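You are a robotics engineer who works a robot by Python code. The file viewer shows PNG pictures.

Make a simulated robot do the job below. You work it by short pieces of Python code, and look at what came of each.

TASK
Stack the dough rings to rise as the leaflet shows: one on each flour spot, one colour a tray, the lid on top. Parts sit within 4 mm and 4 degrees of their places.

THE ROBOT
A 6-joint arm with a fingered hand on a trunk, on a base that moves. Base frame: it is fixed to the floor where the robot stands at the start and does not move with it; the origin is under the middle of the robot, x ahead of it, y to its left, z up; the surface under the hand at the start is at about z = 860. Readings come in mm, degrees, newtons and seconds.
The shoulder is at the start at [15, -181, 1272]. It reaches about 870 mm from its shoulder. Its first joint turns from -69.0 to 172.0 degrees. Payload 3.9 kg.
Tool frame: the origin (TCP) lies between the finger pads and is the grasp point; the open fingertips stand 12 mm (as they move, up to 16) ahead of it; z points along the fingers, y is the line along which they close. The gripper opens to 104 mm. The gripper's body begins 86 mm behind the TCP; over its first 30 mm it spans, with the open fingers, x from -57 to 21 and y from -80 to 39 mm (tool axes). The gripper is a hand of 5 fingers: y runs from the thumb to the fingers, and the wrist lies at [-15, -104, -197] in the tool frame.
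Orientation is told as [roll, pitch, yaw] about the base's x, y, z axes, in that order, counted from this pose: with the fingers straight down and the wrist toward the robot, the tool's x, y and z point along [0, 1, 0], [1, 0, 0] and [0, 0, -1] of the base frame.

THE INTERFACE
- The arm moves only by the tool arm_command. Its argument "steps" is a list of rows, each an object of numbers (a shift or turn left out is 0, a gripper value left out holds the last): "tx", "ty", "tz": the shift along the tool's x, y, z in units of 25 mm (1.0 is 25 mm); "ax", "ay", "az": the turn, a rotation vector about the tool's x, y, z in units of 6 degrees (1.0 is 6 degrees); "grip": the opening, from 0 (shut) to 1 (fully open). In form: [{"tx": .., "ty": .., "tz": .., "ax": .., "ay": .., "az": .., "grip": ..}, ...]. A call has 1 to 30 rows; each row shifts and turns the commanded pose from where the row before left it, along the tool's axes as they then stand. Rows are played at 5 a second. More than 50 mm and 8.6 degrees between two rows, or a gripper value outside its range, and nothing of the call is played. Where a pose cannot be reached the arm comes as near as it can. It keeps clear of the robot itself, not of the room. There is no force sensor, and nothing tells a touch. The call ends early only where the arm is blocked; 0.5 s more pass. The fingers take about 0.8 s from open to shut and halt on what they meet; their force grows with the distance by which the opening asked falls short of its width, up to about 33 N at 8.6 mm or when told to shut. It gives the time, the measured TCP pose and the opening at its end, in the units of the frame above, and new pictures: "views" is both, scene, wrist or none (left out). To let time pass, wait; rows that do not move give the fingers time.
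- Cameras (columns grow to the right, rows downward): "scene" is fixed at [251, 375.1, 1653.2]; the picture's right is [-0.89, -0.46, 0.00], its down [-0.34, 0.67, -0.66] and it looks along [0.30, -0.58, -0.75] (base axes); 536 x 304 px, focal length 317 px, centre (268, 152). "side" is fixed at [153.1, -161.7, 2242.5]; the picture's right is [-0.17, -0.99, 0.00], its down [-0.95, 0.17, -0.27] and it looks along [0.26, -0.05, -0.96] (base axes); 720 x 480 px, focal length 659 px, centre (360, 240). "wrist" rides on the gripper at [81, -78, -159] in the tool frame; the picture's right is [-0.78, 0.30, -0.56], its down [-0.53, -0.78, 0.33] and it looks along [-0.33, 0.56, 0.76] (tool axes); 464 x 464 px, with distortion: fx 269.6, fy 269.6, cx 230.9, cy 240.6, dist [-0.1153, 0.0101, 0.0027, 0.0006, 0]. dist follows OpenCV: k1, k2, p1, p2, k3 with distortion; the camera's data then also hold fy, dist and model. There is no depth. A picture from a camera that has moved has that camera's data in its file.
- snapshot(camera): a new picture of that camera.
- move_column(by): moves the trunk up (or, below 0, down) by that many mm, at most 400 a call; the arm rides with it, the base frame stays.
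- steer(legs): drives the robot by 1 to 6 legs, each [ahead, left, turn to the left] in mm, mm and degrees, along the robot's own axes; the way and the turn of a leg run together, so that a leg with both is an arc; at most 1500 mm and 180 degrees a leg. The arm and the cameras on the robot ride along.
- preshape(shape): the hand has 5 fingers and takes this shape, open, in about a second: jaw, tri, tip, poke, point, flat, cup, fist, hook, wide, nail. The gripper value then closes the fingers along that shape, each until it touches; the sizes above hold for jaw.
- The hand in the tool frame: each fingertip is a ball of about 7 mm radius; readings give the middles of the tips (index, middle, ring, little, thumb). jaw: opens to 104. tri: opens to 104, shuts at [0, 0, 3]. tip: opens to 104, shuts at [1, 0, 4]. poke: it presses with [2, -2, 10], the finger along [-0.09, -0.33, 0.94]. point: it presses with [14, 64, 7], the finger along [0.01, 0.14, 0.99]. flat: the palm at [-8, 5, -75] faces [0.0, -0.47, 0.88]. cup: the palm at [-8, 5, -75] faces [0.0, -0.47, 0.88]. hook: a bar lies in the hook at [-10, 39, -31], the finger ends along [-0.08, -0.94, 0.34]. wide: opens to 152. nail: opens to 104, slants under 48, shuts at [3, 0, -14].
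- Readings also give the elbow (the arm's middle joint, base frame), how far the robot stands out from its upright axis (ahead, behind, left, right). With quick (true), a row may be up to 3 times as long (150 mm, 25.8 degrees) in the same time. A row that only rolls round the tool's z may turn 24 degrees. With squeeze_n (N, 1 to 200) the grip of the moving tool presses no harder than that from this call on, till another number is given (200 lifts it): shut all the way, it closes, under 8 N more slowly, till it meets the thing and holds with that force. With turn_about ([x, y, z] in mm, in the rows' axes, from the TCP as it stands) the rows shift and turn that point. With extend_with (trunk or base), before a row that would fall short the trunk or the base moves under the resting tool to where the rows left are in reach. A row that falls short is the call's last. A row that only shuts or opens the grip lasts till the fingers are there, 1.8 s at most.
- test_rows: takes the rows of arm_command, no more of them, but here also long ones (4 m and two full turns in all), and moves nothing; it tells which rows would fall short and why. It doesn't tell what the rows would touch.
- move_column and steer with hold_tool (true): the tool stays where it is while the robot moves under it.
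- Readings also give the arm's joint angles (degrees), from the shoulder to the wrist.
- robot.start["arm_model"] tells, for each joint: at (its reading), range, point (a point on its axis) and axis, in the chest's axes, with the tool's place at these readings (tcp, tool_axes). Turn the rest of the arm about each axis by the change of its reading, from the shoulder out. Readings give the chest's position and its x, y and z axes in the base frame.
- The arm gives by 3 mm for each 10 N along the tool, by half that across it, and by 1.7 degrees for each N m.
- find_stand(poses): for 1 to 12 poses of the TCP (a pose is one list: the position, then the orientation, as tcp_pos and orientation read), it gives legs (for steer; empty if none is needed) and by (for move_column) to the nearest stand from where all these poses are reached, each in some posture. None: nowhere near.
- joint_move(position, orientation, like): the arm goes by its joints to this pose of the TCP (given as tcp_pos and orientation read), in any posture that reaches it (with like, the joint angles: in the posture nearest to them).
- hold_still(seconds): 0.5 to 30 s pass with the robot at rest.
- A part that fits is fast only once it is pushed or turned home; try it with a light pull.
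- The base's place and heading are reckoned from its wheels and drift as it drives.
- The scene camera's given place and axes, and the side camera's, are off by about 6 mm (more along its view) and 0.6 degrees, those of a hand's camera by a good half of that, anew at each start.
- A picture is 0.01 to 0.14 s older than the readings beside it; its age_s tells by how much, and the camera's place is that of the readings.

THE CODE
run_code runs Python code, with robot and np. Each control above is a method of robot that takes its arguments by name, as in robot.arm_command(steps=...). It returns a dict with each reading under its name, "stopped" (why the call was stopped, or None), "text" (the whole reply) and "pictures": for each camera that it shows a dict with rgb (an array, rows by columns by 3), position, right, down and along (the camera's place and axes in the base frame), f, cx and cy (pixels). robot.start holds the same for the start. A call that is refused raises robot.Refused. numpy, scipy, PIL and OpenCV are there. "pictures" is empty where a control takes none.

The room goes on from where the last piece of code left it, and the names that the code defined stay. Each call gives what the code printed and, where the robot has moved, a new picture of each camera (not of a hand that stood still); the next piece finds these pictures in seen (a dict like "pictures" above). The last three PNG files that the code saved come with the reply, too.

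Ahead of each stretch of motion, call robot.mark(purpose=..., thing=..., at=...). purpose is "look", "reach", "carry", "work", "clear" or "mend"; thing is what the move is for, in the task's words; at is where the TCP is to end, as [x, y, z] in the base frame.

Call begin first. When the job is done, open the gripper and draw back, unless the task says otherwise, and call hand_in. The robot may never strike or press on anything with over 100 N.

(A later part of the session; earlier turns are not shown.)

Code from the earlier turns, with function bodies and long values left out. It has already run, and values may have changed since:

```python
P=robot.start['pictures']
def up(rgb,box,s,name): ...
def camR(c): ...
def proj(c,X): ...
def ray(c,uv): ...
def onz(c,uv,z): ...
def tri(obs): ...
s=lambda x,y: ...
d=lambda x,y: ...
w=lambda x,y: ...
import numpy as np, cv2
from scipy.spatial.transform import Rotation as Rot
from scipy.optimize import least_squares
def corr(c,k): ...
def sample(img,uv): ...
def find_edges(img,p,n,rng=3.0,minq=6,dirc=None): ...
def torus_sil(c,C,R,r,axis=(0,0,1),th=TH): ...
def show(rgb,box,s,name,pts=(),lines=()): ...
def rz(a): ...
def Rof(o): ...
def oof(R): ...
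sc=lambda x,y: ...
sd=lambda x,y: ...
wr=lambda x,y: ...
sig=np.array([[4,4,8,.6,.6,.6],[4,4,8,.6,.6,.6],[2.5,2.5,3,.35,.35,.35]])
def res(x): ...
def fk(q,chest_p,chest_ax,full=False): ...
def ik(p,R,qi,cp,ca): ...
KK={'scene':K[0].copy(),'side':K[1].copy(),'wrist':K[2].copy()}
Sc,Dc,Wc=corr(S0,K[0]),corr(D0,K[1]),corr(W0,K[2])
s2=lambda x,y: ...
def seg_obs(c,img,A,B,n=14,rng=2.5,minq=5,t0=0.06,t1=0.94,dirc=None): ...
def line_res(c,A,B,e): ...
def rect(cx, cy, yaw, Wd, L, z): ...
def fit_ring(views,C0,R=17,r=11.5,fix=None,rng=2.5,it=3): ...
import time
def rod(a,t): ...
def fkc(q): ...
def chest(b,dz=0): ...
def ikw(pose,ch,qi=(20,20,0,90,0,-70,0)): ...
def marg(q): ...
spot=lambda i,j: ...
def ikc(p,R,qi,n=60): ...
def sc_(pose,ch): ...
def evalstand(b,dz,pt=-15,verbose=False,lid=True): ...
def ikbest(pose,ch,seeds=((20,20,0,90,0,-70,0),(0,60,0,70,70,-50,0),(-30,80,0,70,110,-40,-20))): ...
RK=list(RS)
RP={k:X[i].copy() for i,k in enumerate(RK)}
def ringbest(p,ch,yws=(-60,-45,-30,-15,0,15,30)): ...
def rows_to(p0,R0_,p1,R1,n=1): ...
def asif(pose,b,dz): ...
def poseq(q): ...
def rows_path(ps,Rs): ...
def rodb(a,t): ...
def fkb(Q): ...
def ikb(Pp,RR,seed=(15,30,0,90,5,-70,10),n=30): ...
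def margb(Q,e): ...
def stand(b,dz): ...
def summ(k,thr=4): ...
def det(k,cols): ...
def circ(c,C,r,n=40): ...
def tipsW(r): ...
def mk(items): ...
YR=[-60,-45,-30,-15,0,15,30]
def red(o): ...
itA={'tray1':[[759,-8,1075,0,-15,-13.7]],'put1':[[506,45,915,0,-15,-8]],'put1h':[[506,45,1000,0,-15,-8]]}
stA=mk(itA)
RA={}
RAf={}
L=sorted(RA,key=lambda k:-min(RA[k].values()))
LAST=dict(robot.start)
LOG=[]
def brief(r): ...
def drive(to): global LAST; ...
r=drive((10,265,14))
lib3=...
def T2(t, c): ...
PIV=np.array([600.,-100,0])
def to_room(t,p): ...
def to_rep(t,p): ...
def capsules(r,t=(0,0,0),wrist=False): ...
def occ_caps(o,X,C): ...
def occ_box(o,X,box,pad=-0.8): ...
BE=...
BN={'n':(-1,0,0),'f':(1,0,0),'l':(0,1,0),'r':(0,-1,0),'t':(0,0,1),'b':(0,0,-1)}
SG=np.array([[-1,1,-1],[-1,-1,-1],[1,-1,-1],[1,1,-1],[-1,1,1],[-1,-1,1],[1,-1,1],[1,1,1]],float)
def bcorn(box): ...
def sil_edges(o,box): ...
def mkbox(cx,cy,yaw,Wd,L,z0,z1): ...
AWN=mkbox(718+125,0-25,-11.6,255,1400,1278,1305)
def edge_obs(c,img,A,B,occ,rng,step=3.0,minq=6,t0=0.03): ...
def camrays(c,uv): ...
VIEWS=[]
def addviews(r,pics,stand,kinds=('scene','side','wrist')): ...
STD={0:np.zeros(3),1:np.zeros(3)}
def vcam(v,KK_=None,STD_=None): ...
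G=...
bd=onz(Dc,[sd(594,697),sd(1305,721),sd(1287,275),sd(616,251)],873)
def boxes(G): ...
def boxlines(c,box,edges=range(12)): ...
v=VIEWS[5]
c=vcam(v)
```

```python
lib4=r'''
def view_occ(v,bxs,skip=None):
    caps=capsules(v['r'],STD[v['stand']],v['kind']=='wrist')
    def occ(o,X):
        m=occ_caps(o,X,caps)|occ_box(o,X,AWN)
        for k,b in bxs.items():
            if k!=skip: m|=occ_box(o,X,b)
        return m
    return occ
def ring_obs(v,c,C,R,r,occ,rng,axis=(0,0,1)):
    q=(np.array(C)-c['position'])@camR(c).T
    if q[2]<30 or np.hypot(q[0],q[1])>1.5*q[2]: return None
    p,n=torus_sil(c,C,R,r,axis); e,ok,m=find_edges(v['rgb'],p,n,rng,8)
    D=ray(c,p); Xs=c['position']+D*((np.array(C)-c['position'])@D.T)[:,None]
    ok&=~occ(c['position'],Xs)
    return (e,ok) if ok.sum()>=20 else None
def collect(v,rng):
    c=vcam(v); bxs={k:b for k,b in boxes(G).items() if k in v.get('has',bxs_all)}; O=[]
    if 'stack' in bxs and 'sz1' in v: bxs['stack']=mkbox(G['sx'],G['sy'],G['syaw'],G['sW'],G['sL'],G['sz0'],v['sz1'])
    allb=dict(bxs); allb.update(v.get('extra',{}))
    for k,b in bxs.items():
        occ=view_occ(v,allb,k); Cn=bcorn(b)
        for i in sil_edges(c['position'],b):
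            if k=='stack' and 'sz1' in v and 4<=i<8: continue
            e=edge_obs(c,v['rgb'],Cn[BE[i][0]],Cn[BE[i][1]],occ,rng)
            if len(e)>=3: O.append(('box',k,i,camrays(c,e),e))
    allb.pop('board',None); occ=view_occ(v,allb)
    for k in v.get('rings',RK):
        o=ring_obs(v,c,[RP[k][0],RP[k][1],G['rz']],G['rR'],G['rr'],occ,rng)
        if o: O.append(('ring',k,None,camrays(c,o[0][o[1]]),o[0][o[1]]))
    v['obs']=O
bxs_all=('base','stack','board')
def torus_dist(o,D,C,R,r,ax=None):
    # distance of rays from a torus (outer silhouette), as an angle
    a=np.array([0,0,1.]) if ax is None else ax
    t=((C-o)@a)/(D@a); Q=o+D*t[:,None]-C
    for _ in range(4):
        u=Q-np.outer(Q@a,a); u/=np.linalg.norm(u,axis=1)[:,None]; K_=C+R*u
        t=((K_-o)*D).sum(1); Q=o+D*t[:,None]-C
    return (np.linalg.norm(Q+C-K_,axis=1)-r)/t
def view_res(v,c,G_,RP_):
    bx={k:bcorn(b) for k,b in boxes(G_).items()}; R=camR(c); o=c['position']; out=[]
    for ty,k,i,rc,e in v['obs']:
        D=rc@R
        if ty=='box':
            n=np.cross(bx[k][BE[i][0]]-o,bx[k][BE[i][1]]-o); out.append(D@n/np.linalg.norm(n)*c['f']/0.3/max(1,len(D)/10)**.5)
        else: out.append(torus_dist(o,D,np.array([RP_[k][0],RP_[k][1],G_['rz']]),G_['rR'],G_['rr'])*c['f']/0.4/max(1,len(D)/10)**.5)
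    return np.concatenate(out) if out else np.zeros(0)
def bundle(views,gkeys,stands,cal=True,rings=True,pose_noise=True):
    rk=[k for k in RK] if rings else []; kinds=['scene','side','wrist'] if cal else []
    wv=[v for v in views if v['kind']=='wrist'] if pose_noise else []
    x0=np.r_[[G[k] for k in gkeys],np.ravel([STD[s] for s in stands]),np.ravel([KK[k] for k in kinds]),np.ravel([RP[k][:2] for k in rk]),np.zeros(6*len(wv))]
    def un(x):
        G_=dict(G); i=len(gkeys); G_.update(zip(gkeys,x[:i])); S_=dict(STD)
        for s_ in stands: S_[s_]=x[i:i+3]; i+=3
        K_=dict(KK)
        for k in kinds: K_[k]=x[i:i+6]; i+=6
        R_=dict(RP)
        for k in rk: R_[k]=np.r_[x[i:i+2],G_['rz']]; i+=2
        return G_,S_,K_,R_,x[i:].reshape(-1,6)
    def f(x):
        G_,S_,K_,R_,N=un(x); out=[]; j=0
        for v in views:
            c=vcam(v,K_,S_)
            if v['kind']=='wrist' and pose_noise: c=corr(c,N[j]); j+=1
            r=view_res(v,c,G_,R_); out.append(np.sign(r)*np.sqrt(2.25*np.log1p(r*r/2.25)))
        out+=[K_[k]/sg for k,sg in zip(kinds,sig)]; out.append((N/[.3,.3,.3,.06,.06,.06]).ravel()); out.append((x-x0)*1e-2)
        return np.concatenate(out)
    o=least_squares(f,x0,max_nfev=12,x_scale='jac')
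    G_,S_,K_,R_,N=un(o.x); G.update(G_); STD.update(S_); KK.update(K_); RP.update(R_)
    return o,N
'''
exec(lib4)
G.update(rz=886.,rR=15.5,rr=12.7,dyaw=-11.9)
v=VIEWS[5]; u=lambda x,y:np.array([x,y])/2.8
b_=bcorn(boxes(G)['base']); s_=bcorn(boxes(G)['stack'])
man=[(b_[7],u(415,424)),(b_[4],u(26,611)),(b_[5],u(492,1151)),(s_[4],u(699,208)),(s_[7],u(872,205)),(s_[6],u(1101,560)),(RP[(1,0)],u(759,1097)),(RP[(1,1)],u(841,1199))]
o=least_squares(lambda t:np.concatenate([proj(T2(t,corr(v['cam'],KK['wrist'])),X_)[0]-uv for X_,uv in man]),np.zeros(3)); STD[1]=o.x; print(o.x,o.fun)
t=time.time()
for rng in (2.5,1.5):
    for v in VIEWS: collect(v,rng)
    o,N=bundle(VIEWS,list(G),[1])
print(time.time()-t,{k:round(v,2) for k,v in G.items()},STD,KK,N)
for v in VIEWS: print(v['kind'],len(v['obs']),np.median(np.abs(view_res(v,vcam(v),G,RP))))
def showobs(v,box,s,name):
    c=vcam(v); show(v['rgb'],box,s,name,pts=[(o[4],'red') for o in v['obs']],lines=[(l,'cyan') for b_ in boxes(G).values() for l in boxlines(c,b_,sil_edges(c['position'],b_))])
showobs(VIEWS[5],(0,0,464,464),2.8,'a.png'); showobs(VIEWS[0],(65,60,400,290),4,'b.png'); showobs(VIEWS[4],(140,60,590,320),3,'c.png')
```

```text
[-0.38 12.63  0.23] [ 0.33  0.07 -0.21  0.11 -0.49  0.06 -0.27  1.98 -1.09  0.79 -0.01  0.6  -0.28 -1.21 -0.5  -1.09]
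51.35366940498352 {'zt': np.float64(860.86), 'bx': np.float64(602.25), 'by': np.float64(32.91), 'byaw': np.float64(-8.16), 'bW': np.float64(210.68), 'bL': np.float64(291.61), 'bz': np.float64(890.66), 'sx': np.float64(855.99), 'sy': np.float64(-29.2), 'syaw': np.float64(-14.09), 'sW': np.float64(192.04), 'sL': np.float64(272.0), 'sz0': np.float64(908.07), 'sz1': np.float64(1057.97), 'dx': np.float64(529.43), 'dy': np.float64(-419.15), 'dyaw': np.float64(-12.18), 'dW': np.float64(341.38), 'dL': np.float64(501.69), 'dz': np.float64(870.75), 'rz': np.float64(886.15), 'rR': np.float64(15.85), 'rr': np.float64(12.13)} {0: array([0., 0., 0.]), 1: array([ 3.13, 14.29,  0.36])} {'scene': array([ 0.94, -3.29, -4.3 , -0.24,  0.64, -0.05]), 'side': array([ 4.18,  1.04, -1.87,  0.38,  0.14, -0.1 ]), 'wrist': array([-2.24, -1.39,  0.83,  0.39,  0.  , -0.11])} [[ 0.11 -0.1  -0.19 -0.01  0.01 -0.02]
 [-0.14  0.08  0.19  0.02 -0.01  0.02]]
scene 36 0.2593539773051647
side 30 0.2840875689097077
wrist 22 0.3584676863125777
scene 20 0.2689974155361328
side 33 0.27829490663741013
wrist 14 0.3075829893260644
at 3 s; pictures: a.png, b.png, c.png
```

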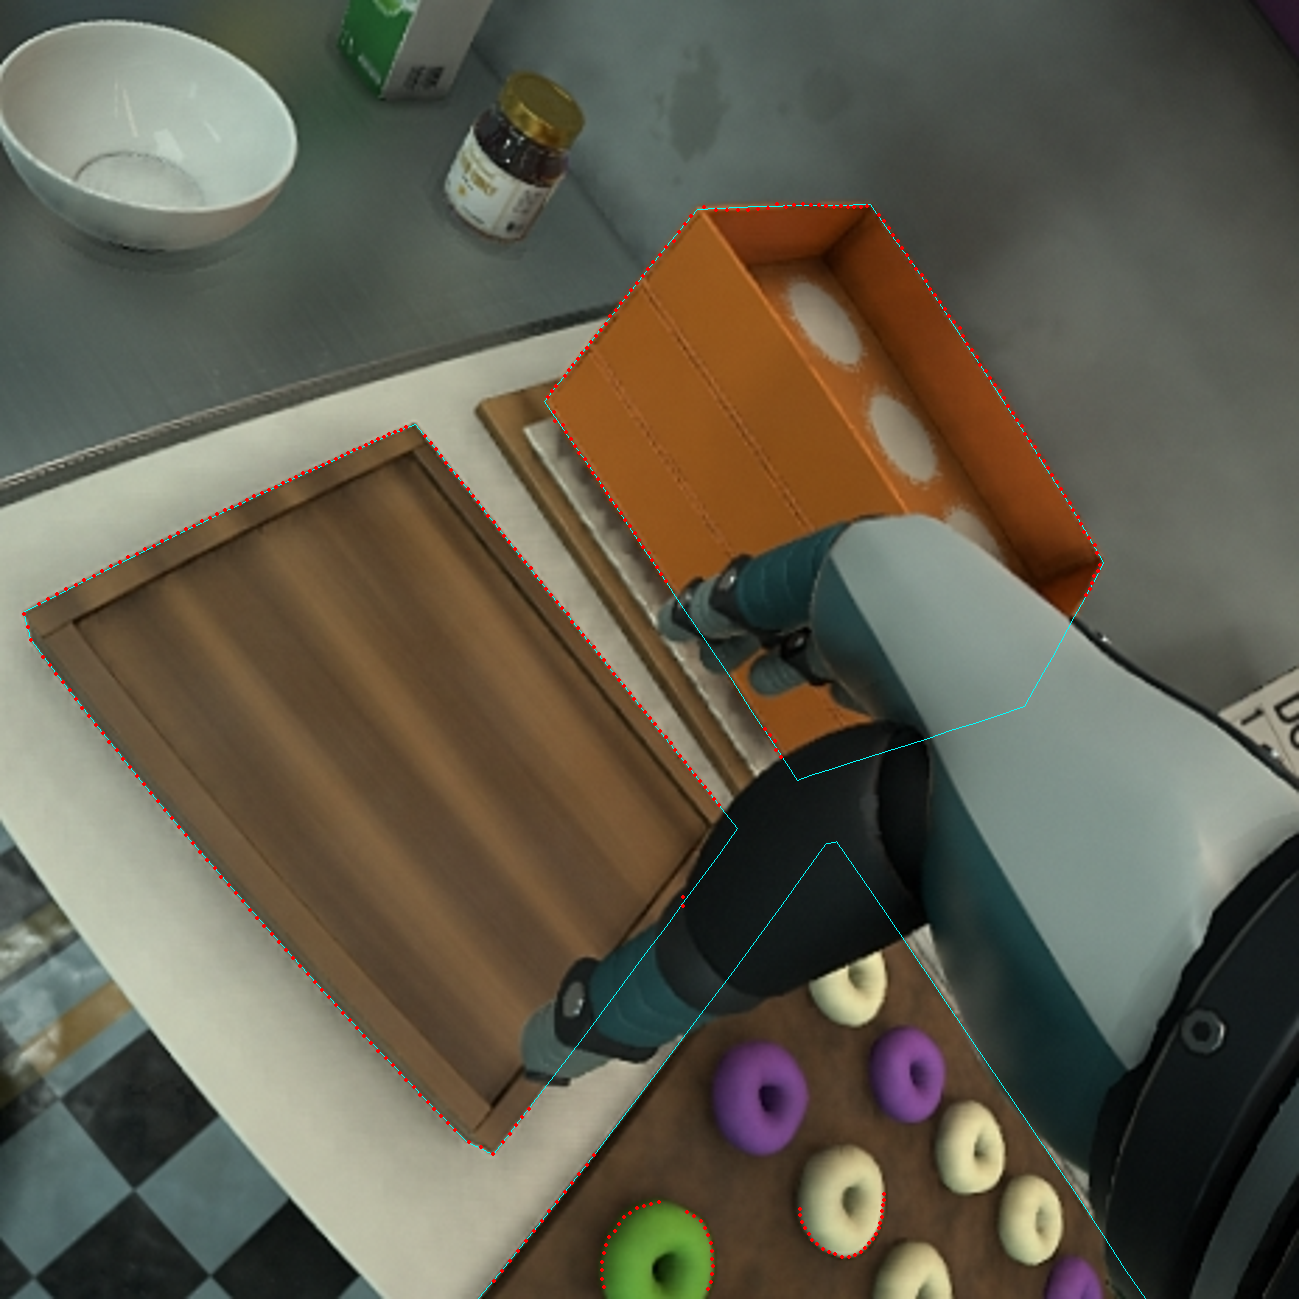

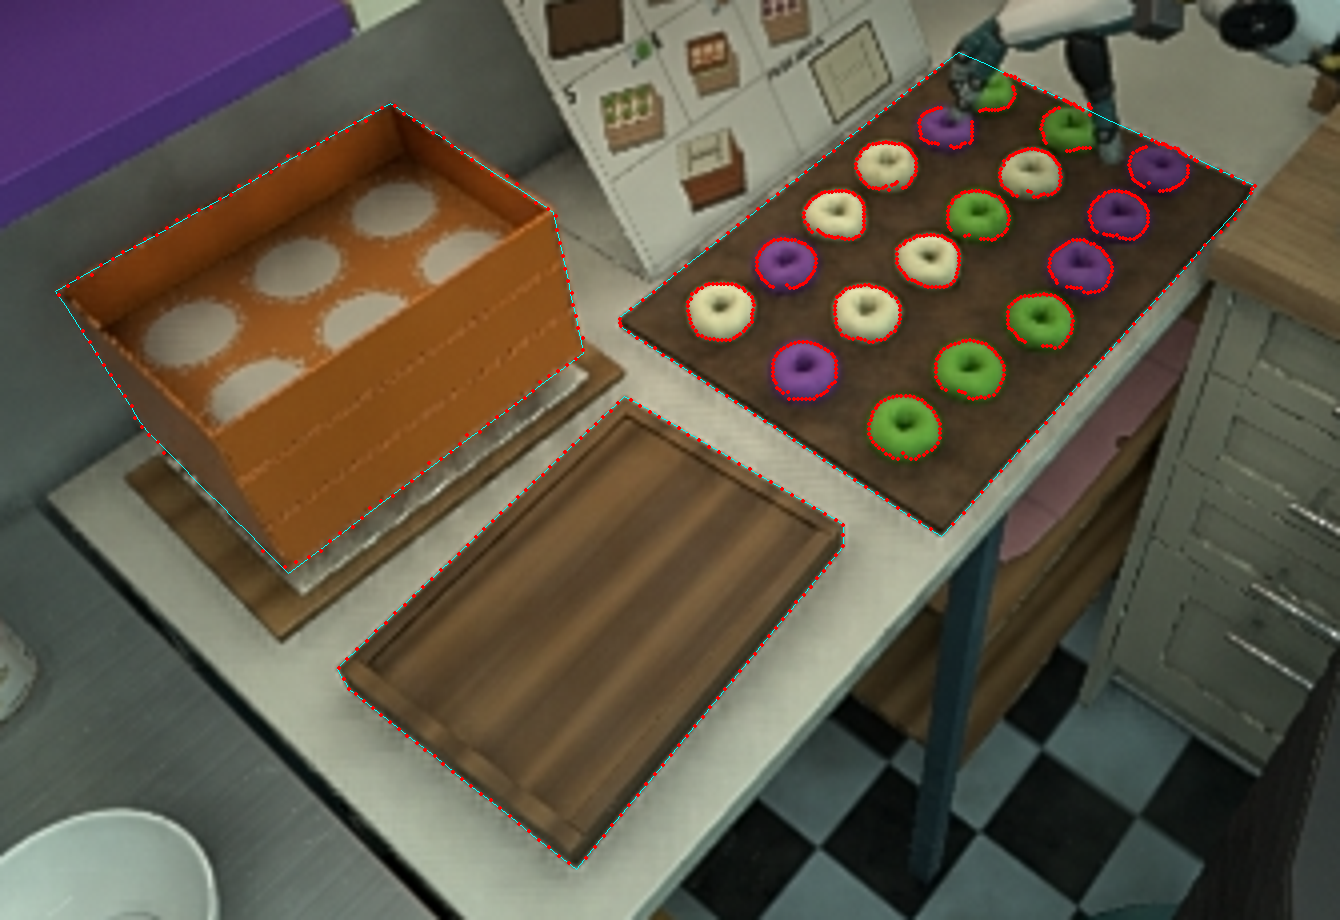

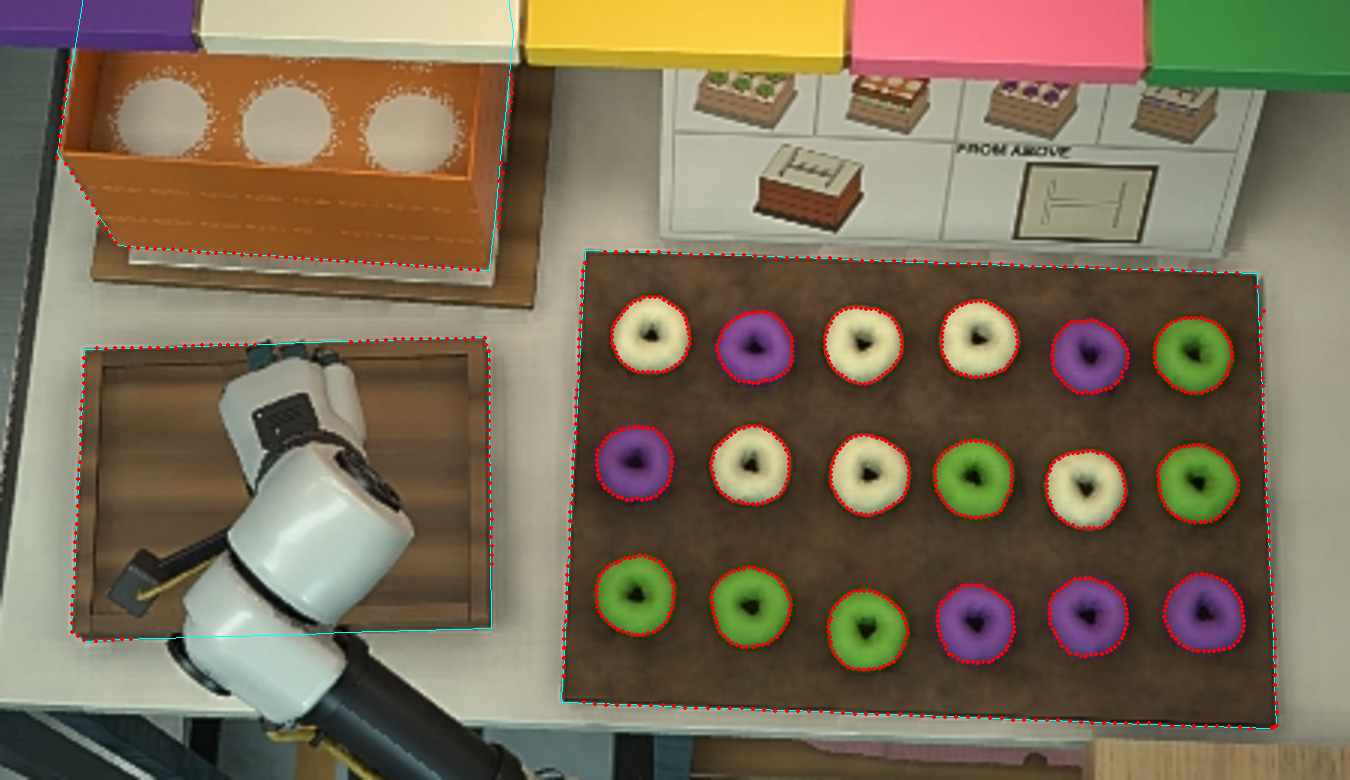

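```python
lib5=r'''
from scipy.spatial.transform import Slerp
def plan(wps,v=46.,w=8.0,acc=16.,vend=None,rad=30.):
    """wps: list of (pos,R,grip); returns the rows' poses. Corners are rounded, speed eased."""
    Ps=np.array([x[0] for x in wps],float); Rs=Rot.from_matrix(np.array([x[1] for x in wps])); Gs=np.array([x[2] for x in wps],float)
    n=len(wps); Ls=np.array([max(np.linalg.norm(Ps[i+1]-Ps[i]),np.degrees((Rs[i].inv()*Rs[i+1]).magnitude())*v/w,1e-3) for i in range(n-1)])
    S=np.r_[0,np.cumsum(Ls)]; sl=Slerp(S,Rs)
    def lin(s): s=float(np.clip(s,0,S[-1])); return np.array([np.interp(s,S,Ps[:,i]) for i in range(3)]),sl(s)
    rads=[0]+[min(rad if np.isscalar(rad) else rad[i-1],Ls[i-1]*(0.95 if i==1 else 0.5),Ls[i]*(0.95 if i==n-2 else 0.5)) for i in range(1,n-1)]+[0]
    def at(s):
        for i in range(1,n-1):
            r=rads[i]
            if r>0 and abs(s-S[i])<r:
                u=(s-S[i]+r)/(2*r); (a,Ra),(b,Rb)=lin(S[i]-r),lin(S[i]+r)
                da=(Rs[i].inv()*Ra).as_rotvec(); db=(Rs[i].inv()*Rb).as_rotvec()
                return (1-u)**2*a+2*u*(1-u)*Ps[i]+u*u*b,Rs[i]*Rot.from_rotvec((1-u)**2*da+u*u*db)
        return lin(s)
    dec=acc if vend is None else vend
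    for N in range(1,200):
        k=np.arange(N); sp=np.minimum(np.minimum(acc*(k+.75),dec*(N-k-.4)),v)
        if sp.sum()>=S[-1]: break
    ss=np.cumsum(sp)/sp.sum()*S[-1]
    out=[]
    for s in ss:
        p,R=at(s); out.append((p,R.as_matrix(),float(np.interp(s,S,Gs))))
    return out
def mkrows(p,R,poses,grip=True):
    rows=[]
    for p1,R1,g in poses:
        r=rows_to(p,R,p1,R1,1)[0]
        if grip: r['grip']=float(np.clip(g,0,1))
        rows.append(r); p,R=p1,R1
    return rows
def cur(): return np.array(LAST['tcp_pos']),Rof(LAST['orientation'])
def rp(pose,g=None):
    # room pose -> reported frame
    t=STD[SN]; return (to_rep(t,pose[:3]),rz(-t[2])@(Rof(pose[3:]) if len(pose)==6 else pose[3]),g)
def room_pose(r=None):
    r=r or LAST; t=STD[SN]; return to_room(t,r['tcp_pos']),rz(t[2])@Rof(r['orientation'])
def sim(poses,r=None,verbose=True):
    r=r or LAST; q=np.array(r['joint angles'],float); cp=np.array(r['chest position']); Cx=np.array(r['chest axes']).T; Q=[];E=[]
    for p,R,g in poses:
        q,e=ikc(Cx.T@(p-cp),Cx.T@R,q); Q.append(q); E.append(e)
    Q=np.array(Q); m=margb(Q,np.array(E)); dq=np.abs(np.diff(np.vstack([r['joint angles'],Q]),axis=0)).max()
    if verbose: print('rows',len(poses),'margin',m.min().round(1),'at',m.argmin(),Q[m.argmin()].round(0),'maxdq',dq.round(1),'end',Q[-1].round(0))
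    return Q,m
def start_pose(): return (CMD[0],CMD[1]) if CMD is not None else cur()
def check(poses):
    sim(poses); p,R=start_pose()
    st=max(1,int(np.ceil(len(poses)/30))); ps=poses[::-1][::st][::-1]
    print(robot.test_rows(steps=mkrows(p,R,ps))['text'].split('\n')[0])
def run(poses,views='both',**kw):
    global LAST,CMD,GRIP
    p,R=start_pose(); rows=mkrows(p,R,poses)
    for i in range(0,len(rows),30):
        r=robot.arm_command(steps=rows[i:i+30],**(dict(views=views) if views and i+30>=len(rows) else {}),**kw); LAST=r; LOG.append(r)
        if r['stopped']: print('STOPPED',r['text']); CMD=None; return r
    CMD=(poses[-1][0],poses[-1][1]); GRIP=poses[-1][2]
    e=np.array(r['tcp_pos'])-CMD[0]; ea=np.degrees(Rot.from_matrix(Rof(r['orientation'])@CMD[1].T).as_rotvec())
    print('t',r['time_s'],'room',room_pose()[0],oof(room_pose()[1]),'err',e,ea,'w',r['gripper_width'],'q',np.round(r['joint angles']),'chest z',r['chest position'][2])
    return r
def here(g=None): p,R=start_pose(); return (p,R,GRIP if g is None else g)
'''
exec(lib5)
SN=1; CMD=None; GRIP=1.0
def wall(cx,cy,yaw,off=-94.5): return np.array([cx,cy])+(rz(yaw)@[off,0,0])[:2]
wp=wall(G['sx'],G['sy'],G['syaw']); print(wp)
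pl=plan([here(),rp([wp[0]-60,wp[1]+8,1088,0,-12,G['syaw']+5],0.32),rp([*wp,1080,0,-15,G['syaw']],0.3)],rad=50)
check(pl)
pw=wall(G['bx'],G['by'],G['byaw'])
for pt in (-15,-20):
    pl2=pl+plan([pl[-1],rp([*wp,1036,0,pt,G['syaw']],0),rp([*wp,1060,0,pt,G['syaw']],0),rp([pw[0]+15,pw[1],1060,0,pt,G['byaw']],0),rp([*pw,915,0,pt,G['byaw']],0)])
    check(pl2)
```

```text
[764.33  -6.2 ]
rows 8 margin 18.4 at 2 [ 31.  32.   0. 110.  25. -97.  17.] maxdq 11.9 end [ 50.  17.   0.  73.  -5. -73.  19.]
every row is in reach
rows 21 margin 10.0 at 20 [ -5.  11.   0. 124. -11. -70.  27.] maxdq 13.6 end [ -5.  11.   0. 124. -11. -70.  27.]
every row is in reach
rows 21 margin 8.7 at 20 [ -9.  10.   0. 124. -15. -62.  28.] maxdq 13.0 end [ -9.  10.   0. 124. -15. -62.  28.]
every row is in reach
at 3 s; pictures: scene, wrist, side
```

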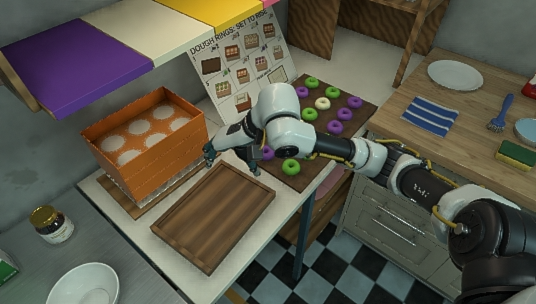

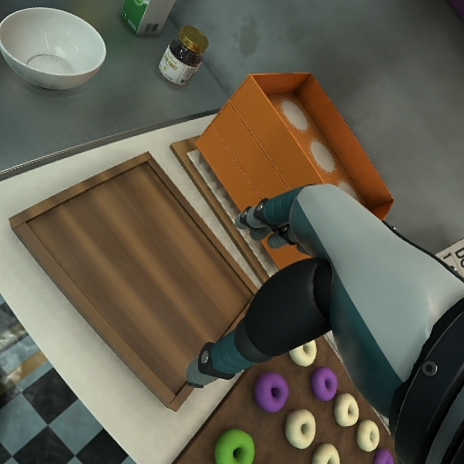

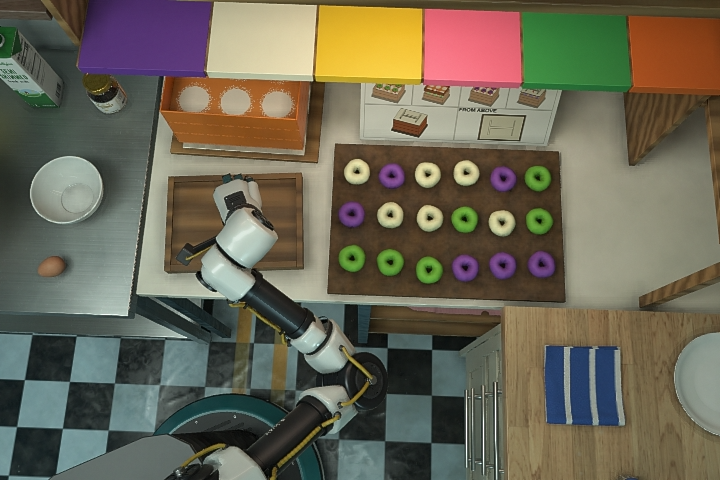

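```python
robot.mark(purpose='reach',thing='top tray',at=[float(x) for x in pl[-1][0]])
r=run(pl); print(r['fingertips'])
```

```text
t 4.6 room [ 765.11   -3.39 1080.3 ] [  0.   -14.8  -14.04] err [0.8 2.8 0.3] [0.05 0.19 0.05] w 30.6 q [ 51.  16.   0.  74.  -5. -75.  19.] chest z 1272.0
[[5.6, 22.6, 3.4], [-11.3, 23.4, 4.2], [-26.8, 23.8, 0.6], [-43.0, 24.5, -11.5], [0.6, -25.0, 3.4]]
at 5 s; pictures: scene, wrist, side
```

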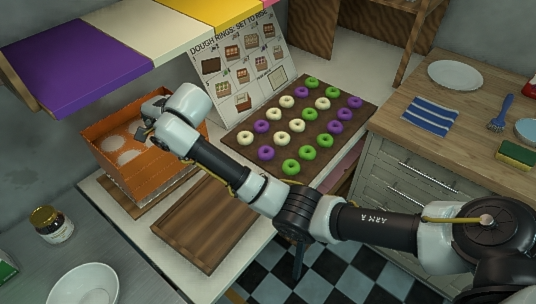

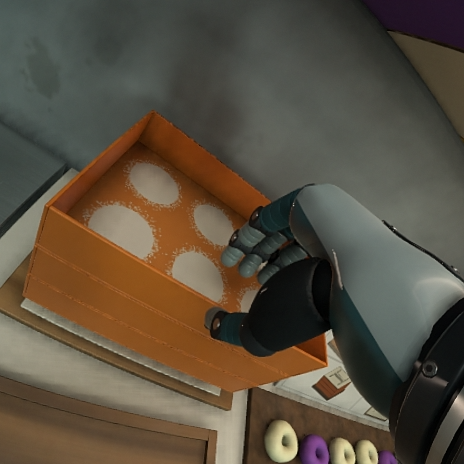

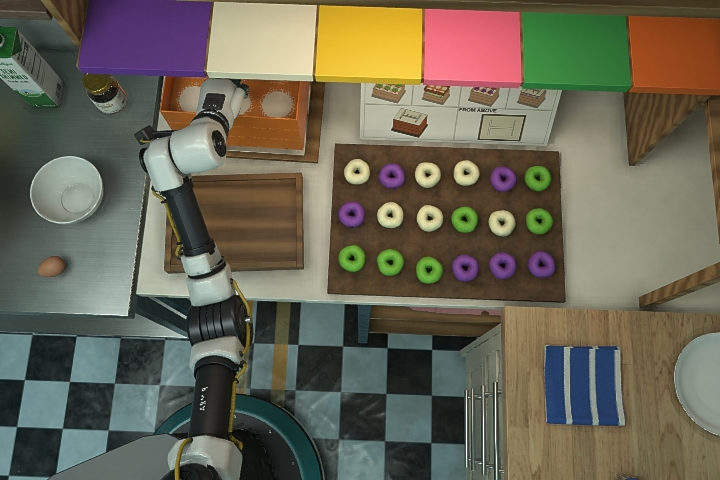

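```python
nv=addviews(LAST,seen,1); 
for rng in (3,1.5):
    collect(nv[2],rng)
    if rng==3: 
        o,N=bundle([VIEWS[0],VIEWS[4],VIEWS[2],VIEWS[5],nv[2]],list(G),[1],rings=False)
o,N=bundle([VIEWS[0],VIEWS[4],VIEWS[2],VIEWS[5],nv[2]],list(G),[1])
print({k:round(float(v),2) for k,v in G.items()},STD,KK,N)
v=nv[2]; c=vcam(v); T=np.array([to_room(STD[1],x) for x in tipsW(LAST)])
show(v['rgb'],(170,170,340,370),6,'a.png',lines=[(circ(c,t,7),'red') for t in T])
showobs(v,(0,80,400,464),3.2,'b.png')
up(v['rgb'],(20,170,130,330),8,'c.png')
```

```text
{'zt': 860.59, 'bx': 604.32, 'by': 31.14, 'byaw': -8.35, 'bW': 211.08, 'bL': 291.84, 'bz': 889.92, 'sx': 857.33, 'sy': -31.85, 'syaw': -14.17, 'sW': 192.21, 'sL': 271.59, 'sz0': 908.07, 'sz1': 1057.67, 'dx': 529.66, 'dy': -420.83, 'dyaw': -12.4, 'dW': 341.48, 'dL': 501.87, 'dz': 870.57, 'rz': 885.27, 'rR': 15.23, 'rr': 12.79} {0: array([0., 0., 0.]), 1: array([ 4.45, 14.28,  0.35])} {'scene': array([-1.66, -3.59, -2.71, -0.28,  0.51, -0.23]), 'side': array([ 3.69,  0.09, -1.54,  0.38,  0.06, -0.28]), 'wrist': array([-1.26, -1.15,  1.53,  0.48, -0.08, -0.25])} [[ 0.03 -0.04 -0.1  -0.02  0.02 -0.02]
 [-0.16  0.25  0.41  0.06  0.01  0.01]
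 [ 0.11 -0.23 -0.3  -0.02 -0.03  0.  ]]
at 5 s; pictures: a.png, b.png, c.png
```

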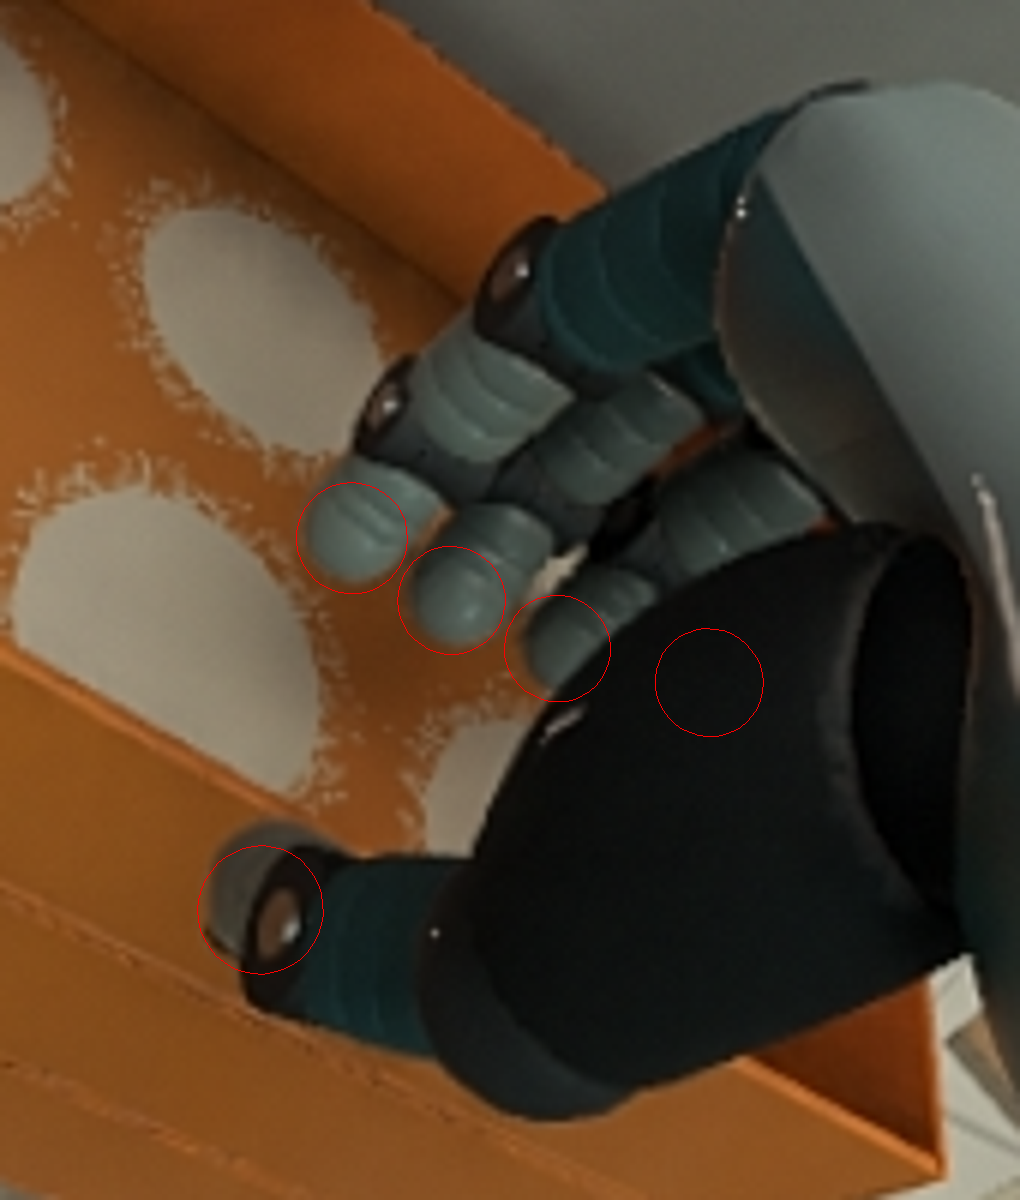

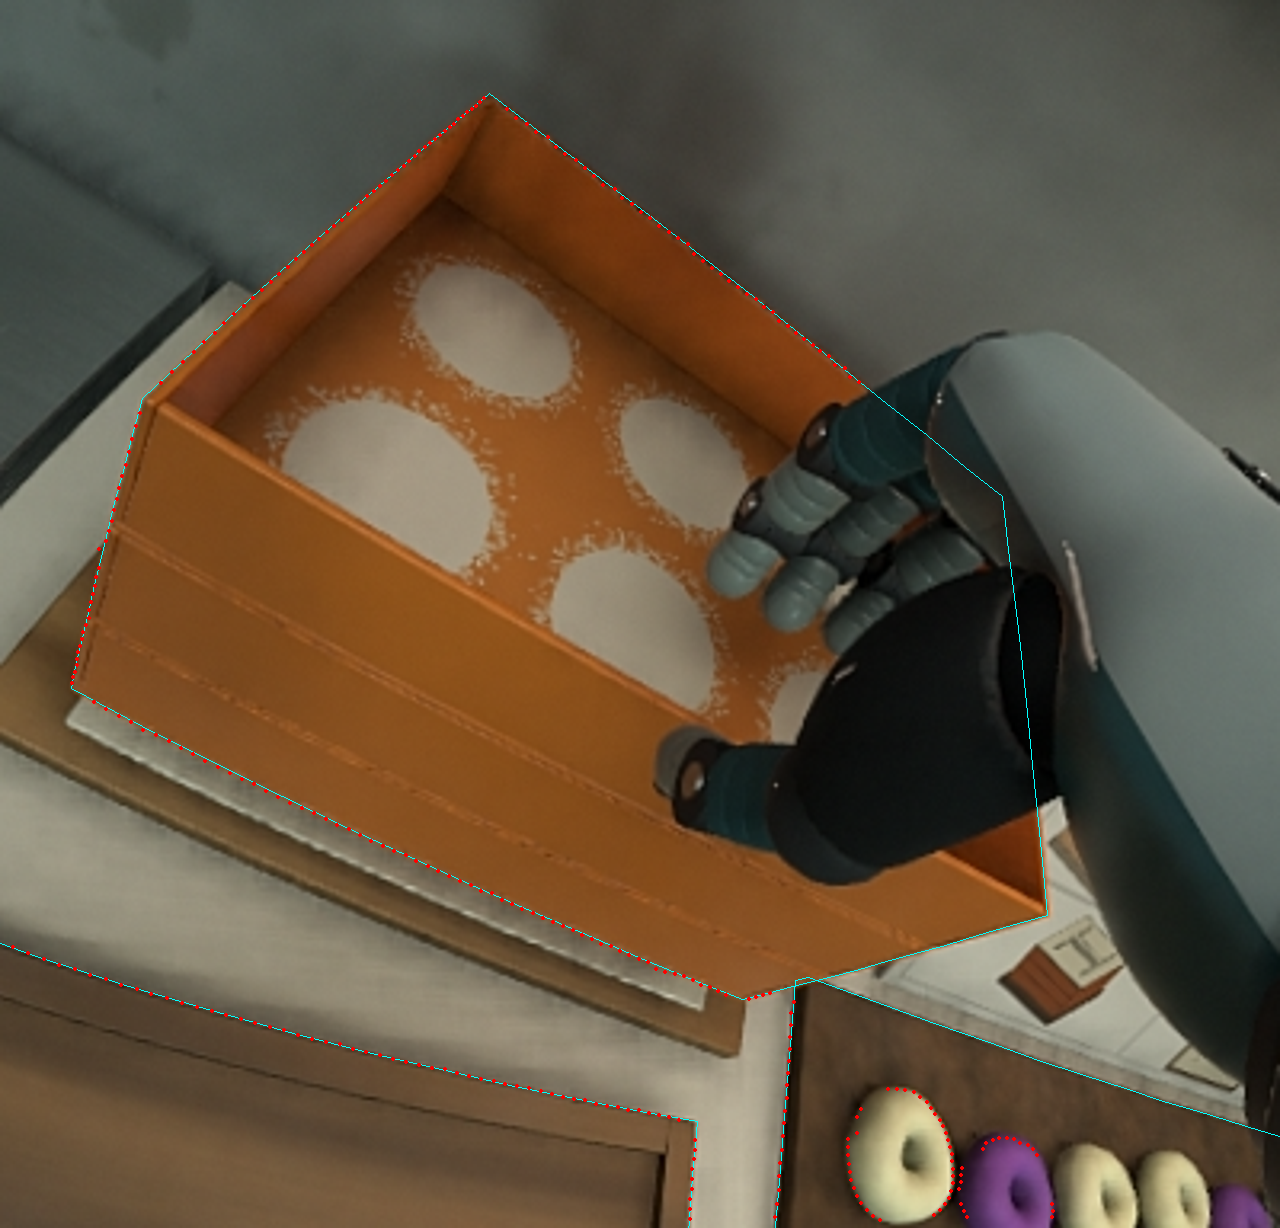

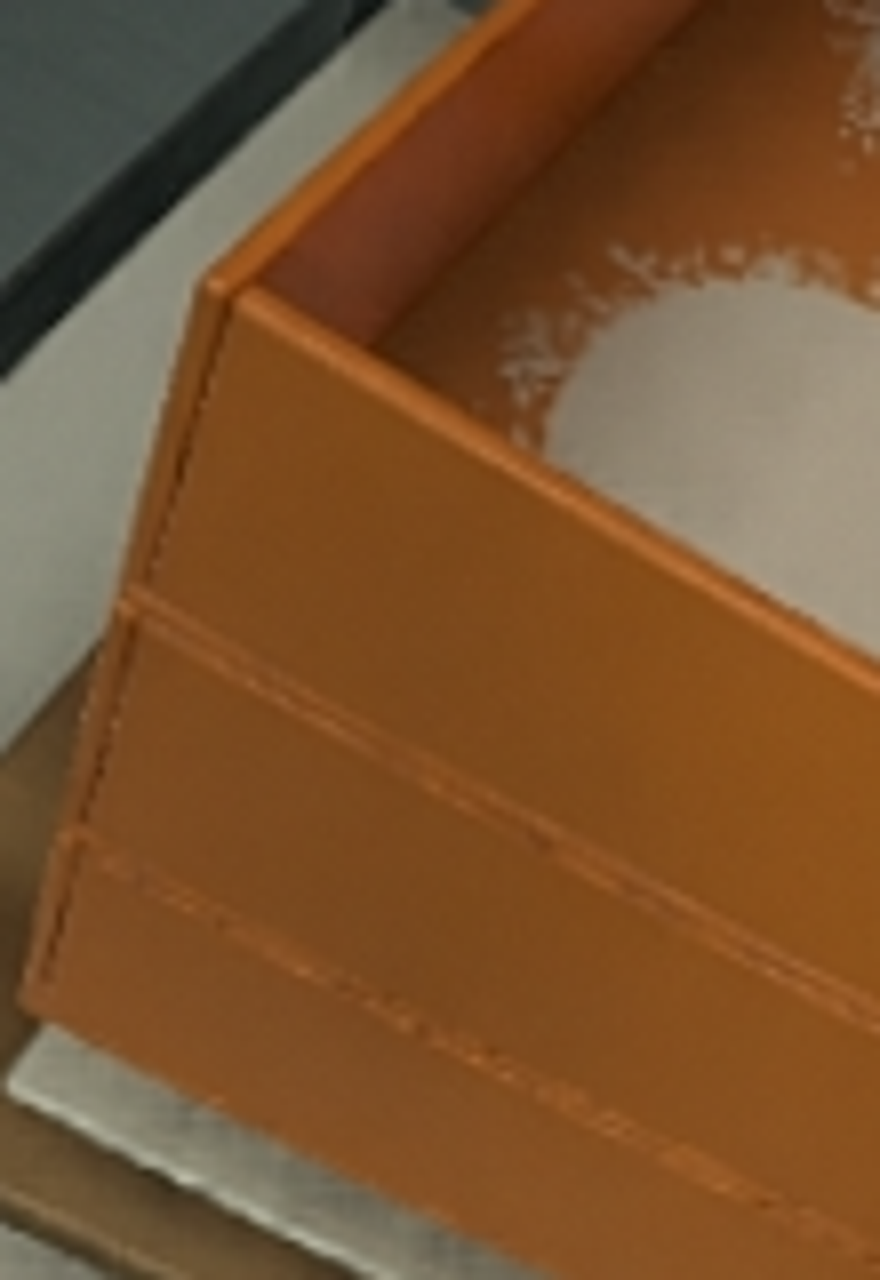

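```python
def toolcam(v):
    c=corr(v['cam'],KK['wrist']); p=np.array(v['r']['tcp_pos']); R=Rof(v['r']['orientation']); o=dict(c); o['position']=R.T@(c['position']-p)
    for k in ('right','down','along'): o[k]=R.T@c[k]
    return o
def onx(c,uv,x):
    D=ray(c,uv); t=(x-c['position'][0])/D[:,0]; return c['position']+D*t[:,None]
tc=toolcam(nv[2]); print(tc['position'])
a=lambda x,y:(170+x/6,170+y/6)
for x in (12,14,16): print(x,'DIP,PIP',onx(tc,[a(385,408),a(512,275)],x).round(1).tolist(),'thumb IP',onx(tc,a(278,925),x-4).round(1))
tc0=toolcam(VIEWS[2]); a0=lambda x,y:(170+x/5,170+y/5)
for x in (12,14,16): print(x,'open DIP,PIP',onx(tc0,[a0(378,222),a0(453,185)],x).round(1).tolist(),'thumb IP',onx(tc0,a0(175,935),x-4).round(1))
# scene camera at start
p=np.array(robot.start['tcp_pos']); R=Rof(robot.start['orientation']); cS=vcam(VIEWS[0]); cW=vcam(VIEWS[2])
for n,u1,u2 in [('DIP',(285+233/12,40+497/12),a0(378,222)),('PIP',(285+247/12,40+405/12),a0(453,185)),('IP',(285+672/12,40+645/12),a0(175,935))]:
    X_,e=tri([(cS,np.array(u1)),(cW,np.array(u2))]); print(n,R.T@(X_-p),e)
```

```text
[  81.51  -77.6  -157.57]
12 DIP,PIP [[12.0, 35.1, -6.4], [12.0, 46.4, -27.2]] thumb IP [[  8.  -31.9 -16. ]]
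14 DIP,PIP [[14.0, 31.8, -10.7], [14.0, 42.9, -30.9]] thumb IP [[ 10.  -33.2 -19.9]]
16 DIP,PIP [[16.0, 28.6, -15.1], [16.0, 39.3, -34.7]] thumb IP [[ 12.  -34.4 -23.7]]
12 open DIP,PIP [[12.0, 56.6, -9.0], [12.0, 53.1, -28.7]] thumb IP [[  8.  -52.7 -14. ]]
14 open DIP,PIP [[14.0, 52.7, -13.2], [14.0, 49.4, -32.4]] thumb IP [[ 10.  -53.4 -17.9]]
16 open DIP,PIP [[16.0, 48.8, -17.5], [16.0, 45.6, -36.0]] thumb IP [[ 12.  -54.1 -21.8]]
DIP [ 12.79  54.83 -20.38] [array([0.9, 2.2]), array([ 7.7, -5. ])]
PIP [ 11.35  52.99 -42.41] [array([1.1, 3.5]), array([13.4, -7.7])]
IP [ 11.33 -54.39 -20.55] [array([-0.2, -0.1]), array([-0.3,  1. ])]
at 5 s; pictures: none, as the robot has not moved
```

```python
CMD=None
wp=wall(G['sx'],G['sy'],G['syaw'],-95)+(rz(G['syaw'])@[0,5,0])[:2]
tg=rp([*wp,1031,0,-15,G['syaw']],0.22)
pl=plan([here(),tg],acc=10,v=20)
robot.mark(purpose='reach',thing='top tray',at=[float(x) for x in tg[0]])
r=run(pl,views=None)
e=np.array(r['tcp_pos'])-tg[0]
if np.abs(e).max()<2.5:
    r=run([(tg[0],tg[1],0.0)]); print(r['fingertips'])
```

```text
t 6.2 room [ 766.67   -7.32 1030.1 ] [ -0.2  -15.5  -14.05] err [ 0.21 -3.58 -0.9 ] [-0.31 -0.44  0.07] w 22.4 q [ 45.  16.   0.  73.  -6. -68.  21.] chest z 1272.0
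at 6 s; pictures: scene, wrist, side
```

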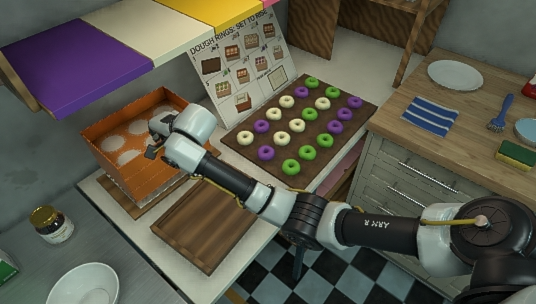

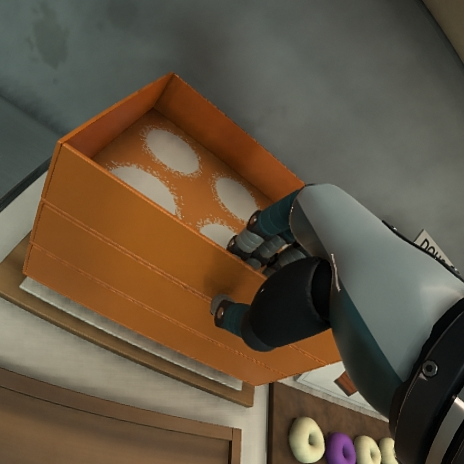

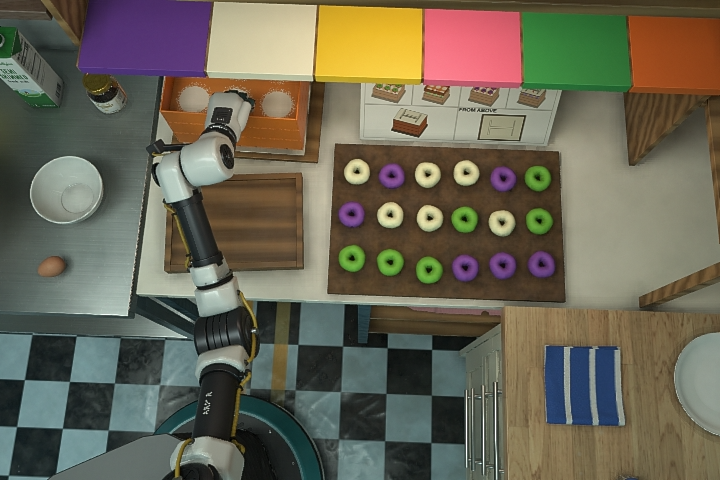

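```python
for r_ in LOG: print(r_['time_s'],r_['tcp_pos'],r_['orientation'],r_['chest position'],r_['chest axes'],r_['robot x, y, heading'])
r=robot.snapshot(camera='wrist'); print(r['text'])
```

```text
2.5 [544.6, -16.4, 1065.1] [0.2, 0.0, 12.8] [-8.3, 234.6, 1271.9] [[0.9748, 0.222, -0.0196], [-0.222, 0.975, 0.0037], [0.02, 0.0008, 0.9998]] [17.4, 244.4, 12.8]
4.6 [762.5, -18.7, 1080.3] [0.0, -14.8, -14.4] [-5.7, 236.0, 1272.0] [[0.9748, 0.222, -0.021], [-0.222, 0.975, 0.0029], [0.0211, 0.0019, 0.9998]] [17.4, 244.3, 12.8]
6.2 [762.7, -22.6, 1030.1] [-0.2, -15.5, -14.4] [-5.8, 235.9, 1272.0] [[0.9748, 0.222, -0.0209], [-0.222, 0.975, 0.0029], [0.021, 0.0018, 0.9998]] [17.4, 244.3, 12.8]
taken
at 6 s; pictures: none, as the robot has not moved
```

```python
nv=addviews(LAST,seen,1,('wrist',)); collect(nv[0],2)
CALV=[VIEWS[0],VIEWS[4],VIEWS[2],VIEWS[5],VIEWS[8],nv[0]]
o,N=bundle(CALV,list(G),[1]); print({k:round(float(v),2) for k,v in G.items()},STD,KK,N)
p,R=room_pose(); print('in stack frame',(p-[G['sx'],G['sy'],G['sz1']])@rz(G['syaw']))
CMD=(tg[0]-np.array([0.8,2.8,0.3]),Rot.from_rotvec(-np.radians([0.05,0.19,0.05])).as_matrix()@tg[1])
r=run([(CMD[0],CMD[1],0.0)]); print(r['fingertips'])
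```

```text
{'zt': 863.31, 'bx': 602.63, 'by': 29.84, 'byaw': -8.27, 'bW': 210.01, 'bL': 290.31, 'bz': 892.62, 'sx': 854.11, 'sy': -32.39, 'syaw': -14.09, 'sW': 190.64, 'sL': 270.16, 'sz0': 910.66, 'sz1': 1060.03, 'dx': 529.09, 'dy': -419.97, 'dyaw': -12.31, 'dW': 339.8, 'dL': 499.38, 'dz': 873.31, 'rz': 887.81, 'rR': 14.67, 'rr': 13.2} {0: array([0., 0., 0.]), 1: array([ 3.27, 12.61,  0.33])} {'scene': array([ 0.58, -4.51,  0.33, -0.31,  0.58, -0.18]), 'side': array([ 3.84,  0.31,  2.76,  0.37,  0.06, -0.19]), 'wrist': array([-0.95, -1.34,  0.76,  0.43, -0.09, -0.15])} [[ 0.06 -0.07 -0.14 -0.03  0.03 -0.04]
 [-0.16  0.22  0.42  0.03 -0.   -0.01]
 [ 0.23 -0.08 -0.83 -0.    0.01 -0.03]
 [-0.14 -0.09  0.56  0.02 -0.03  0.07]]
in stack frame [-91.6    1.05 -29.93]
t 8.3 room [ 763.11   -7.48 1031.7 ] [ -0.2  -15.1  -14.07] err [-1.39  0.82  1.  ] [-0.16  0.14  0.12] w 0.0 q [ 45.  16.   0.  73.  -5. -69.  21.] chest z 1272.0
[[5.4, 5.8, 4.6], [-11.1, 3.9, 2.8], [-28.1, 2.2, -0.4], [-41.6, 5.5, -13.0], [2.1, -6.8, 1.6]]
at 8 s; pictures: scene, wrist, side
```

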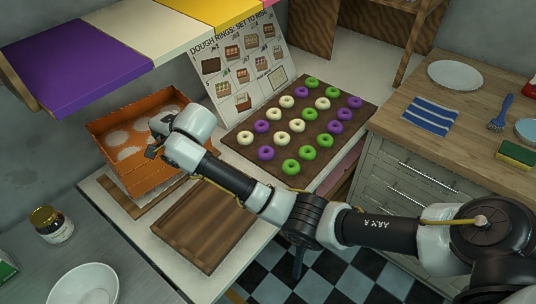

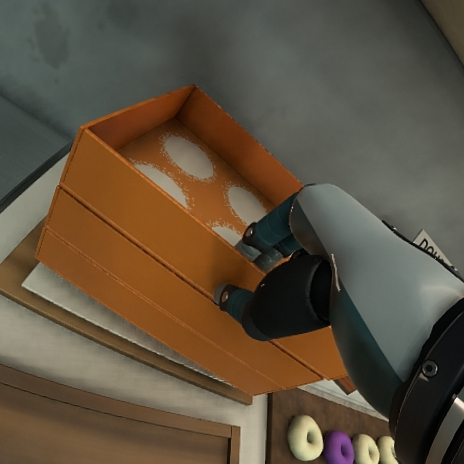

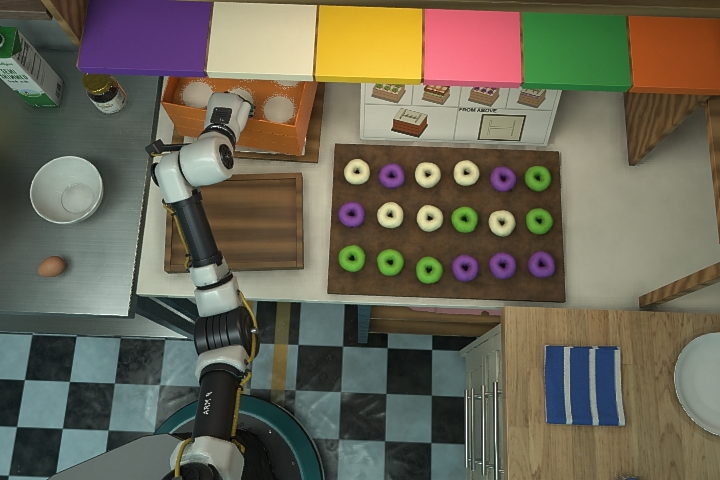

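```python
up(seen['wrist']['rgb'],(0,60,380,420),3.4,'a.png')
up(seen['scene']['rgb'],(65,75,235,225),6,'b.png')
up(seen['side']['rgb'],(145,65,335,175),6,'c.png')
```

```text
at 8 s; pictures: a.png, b.png, c.png
```

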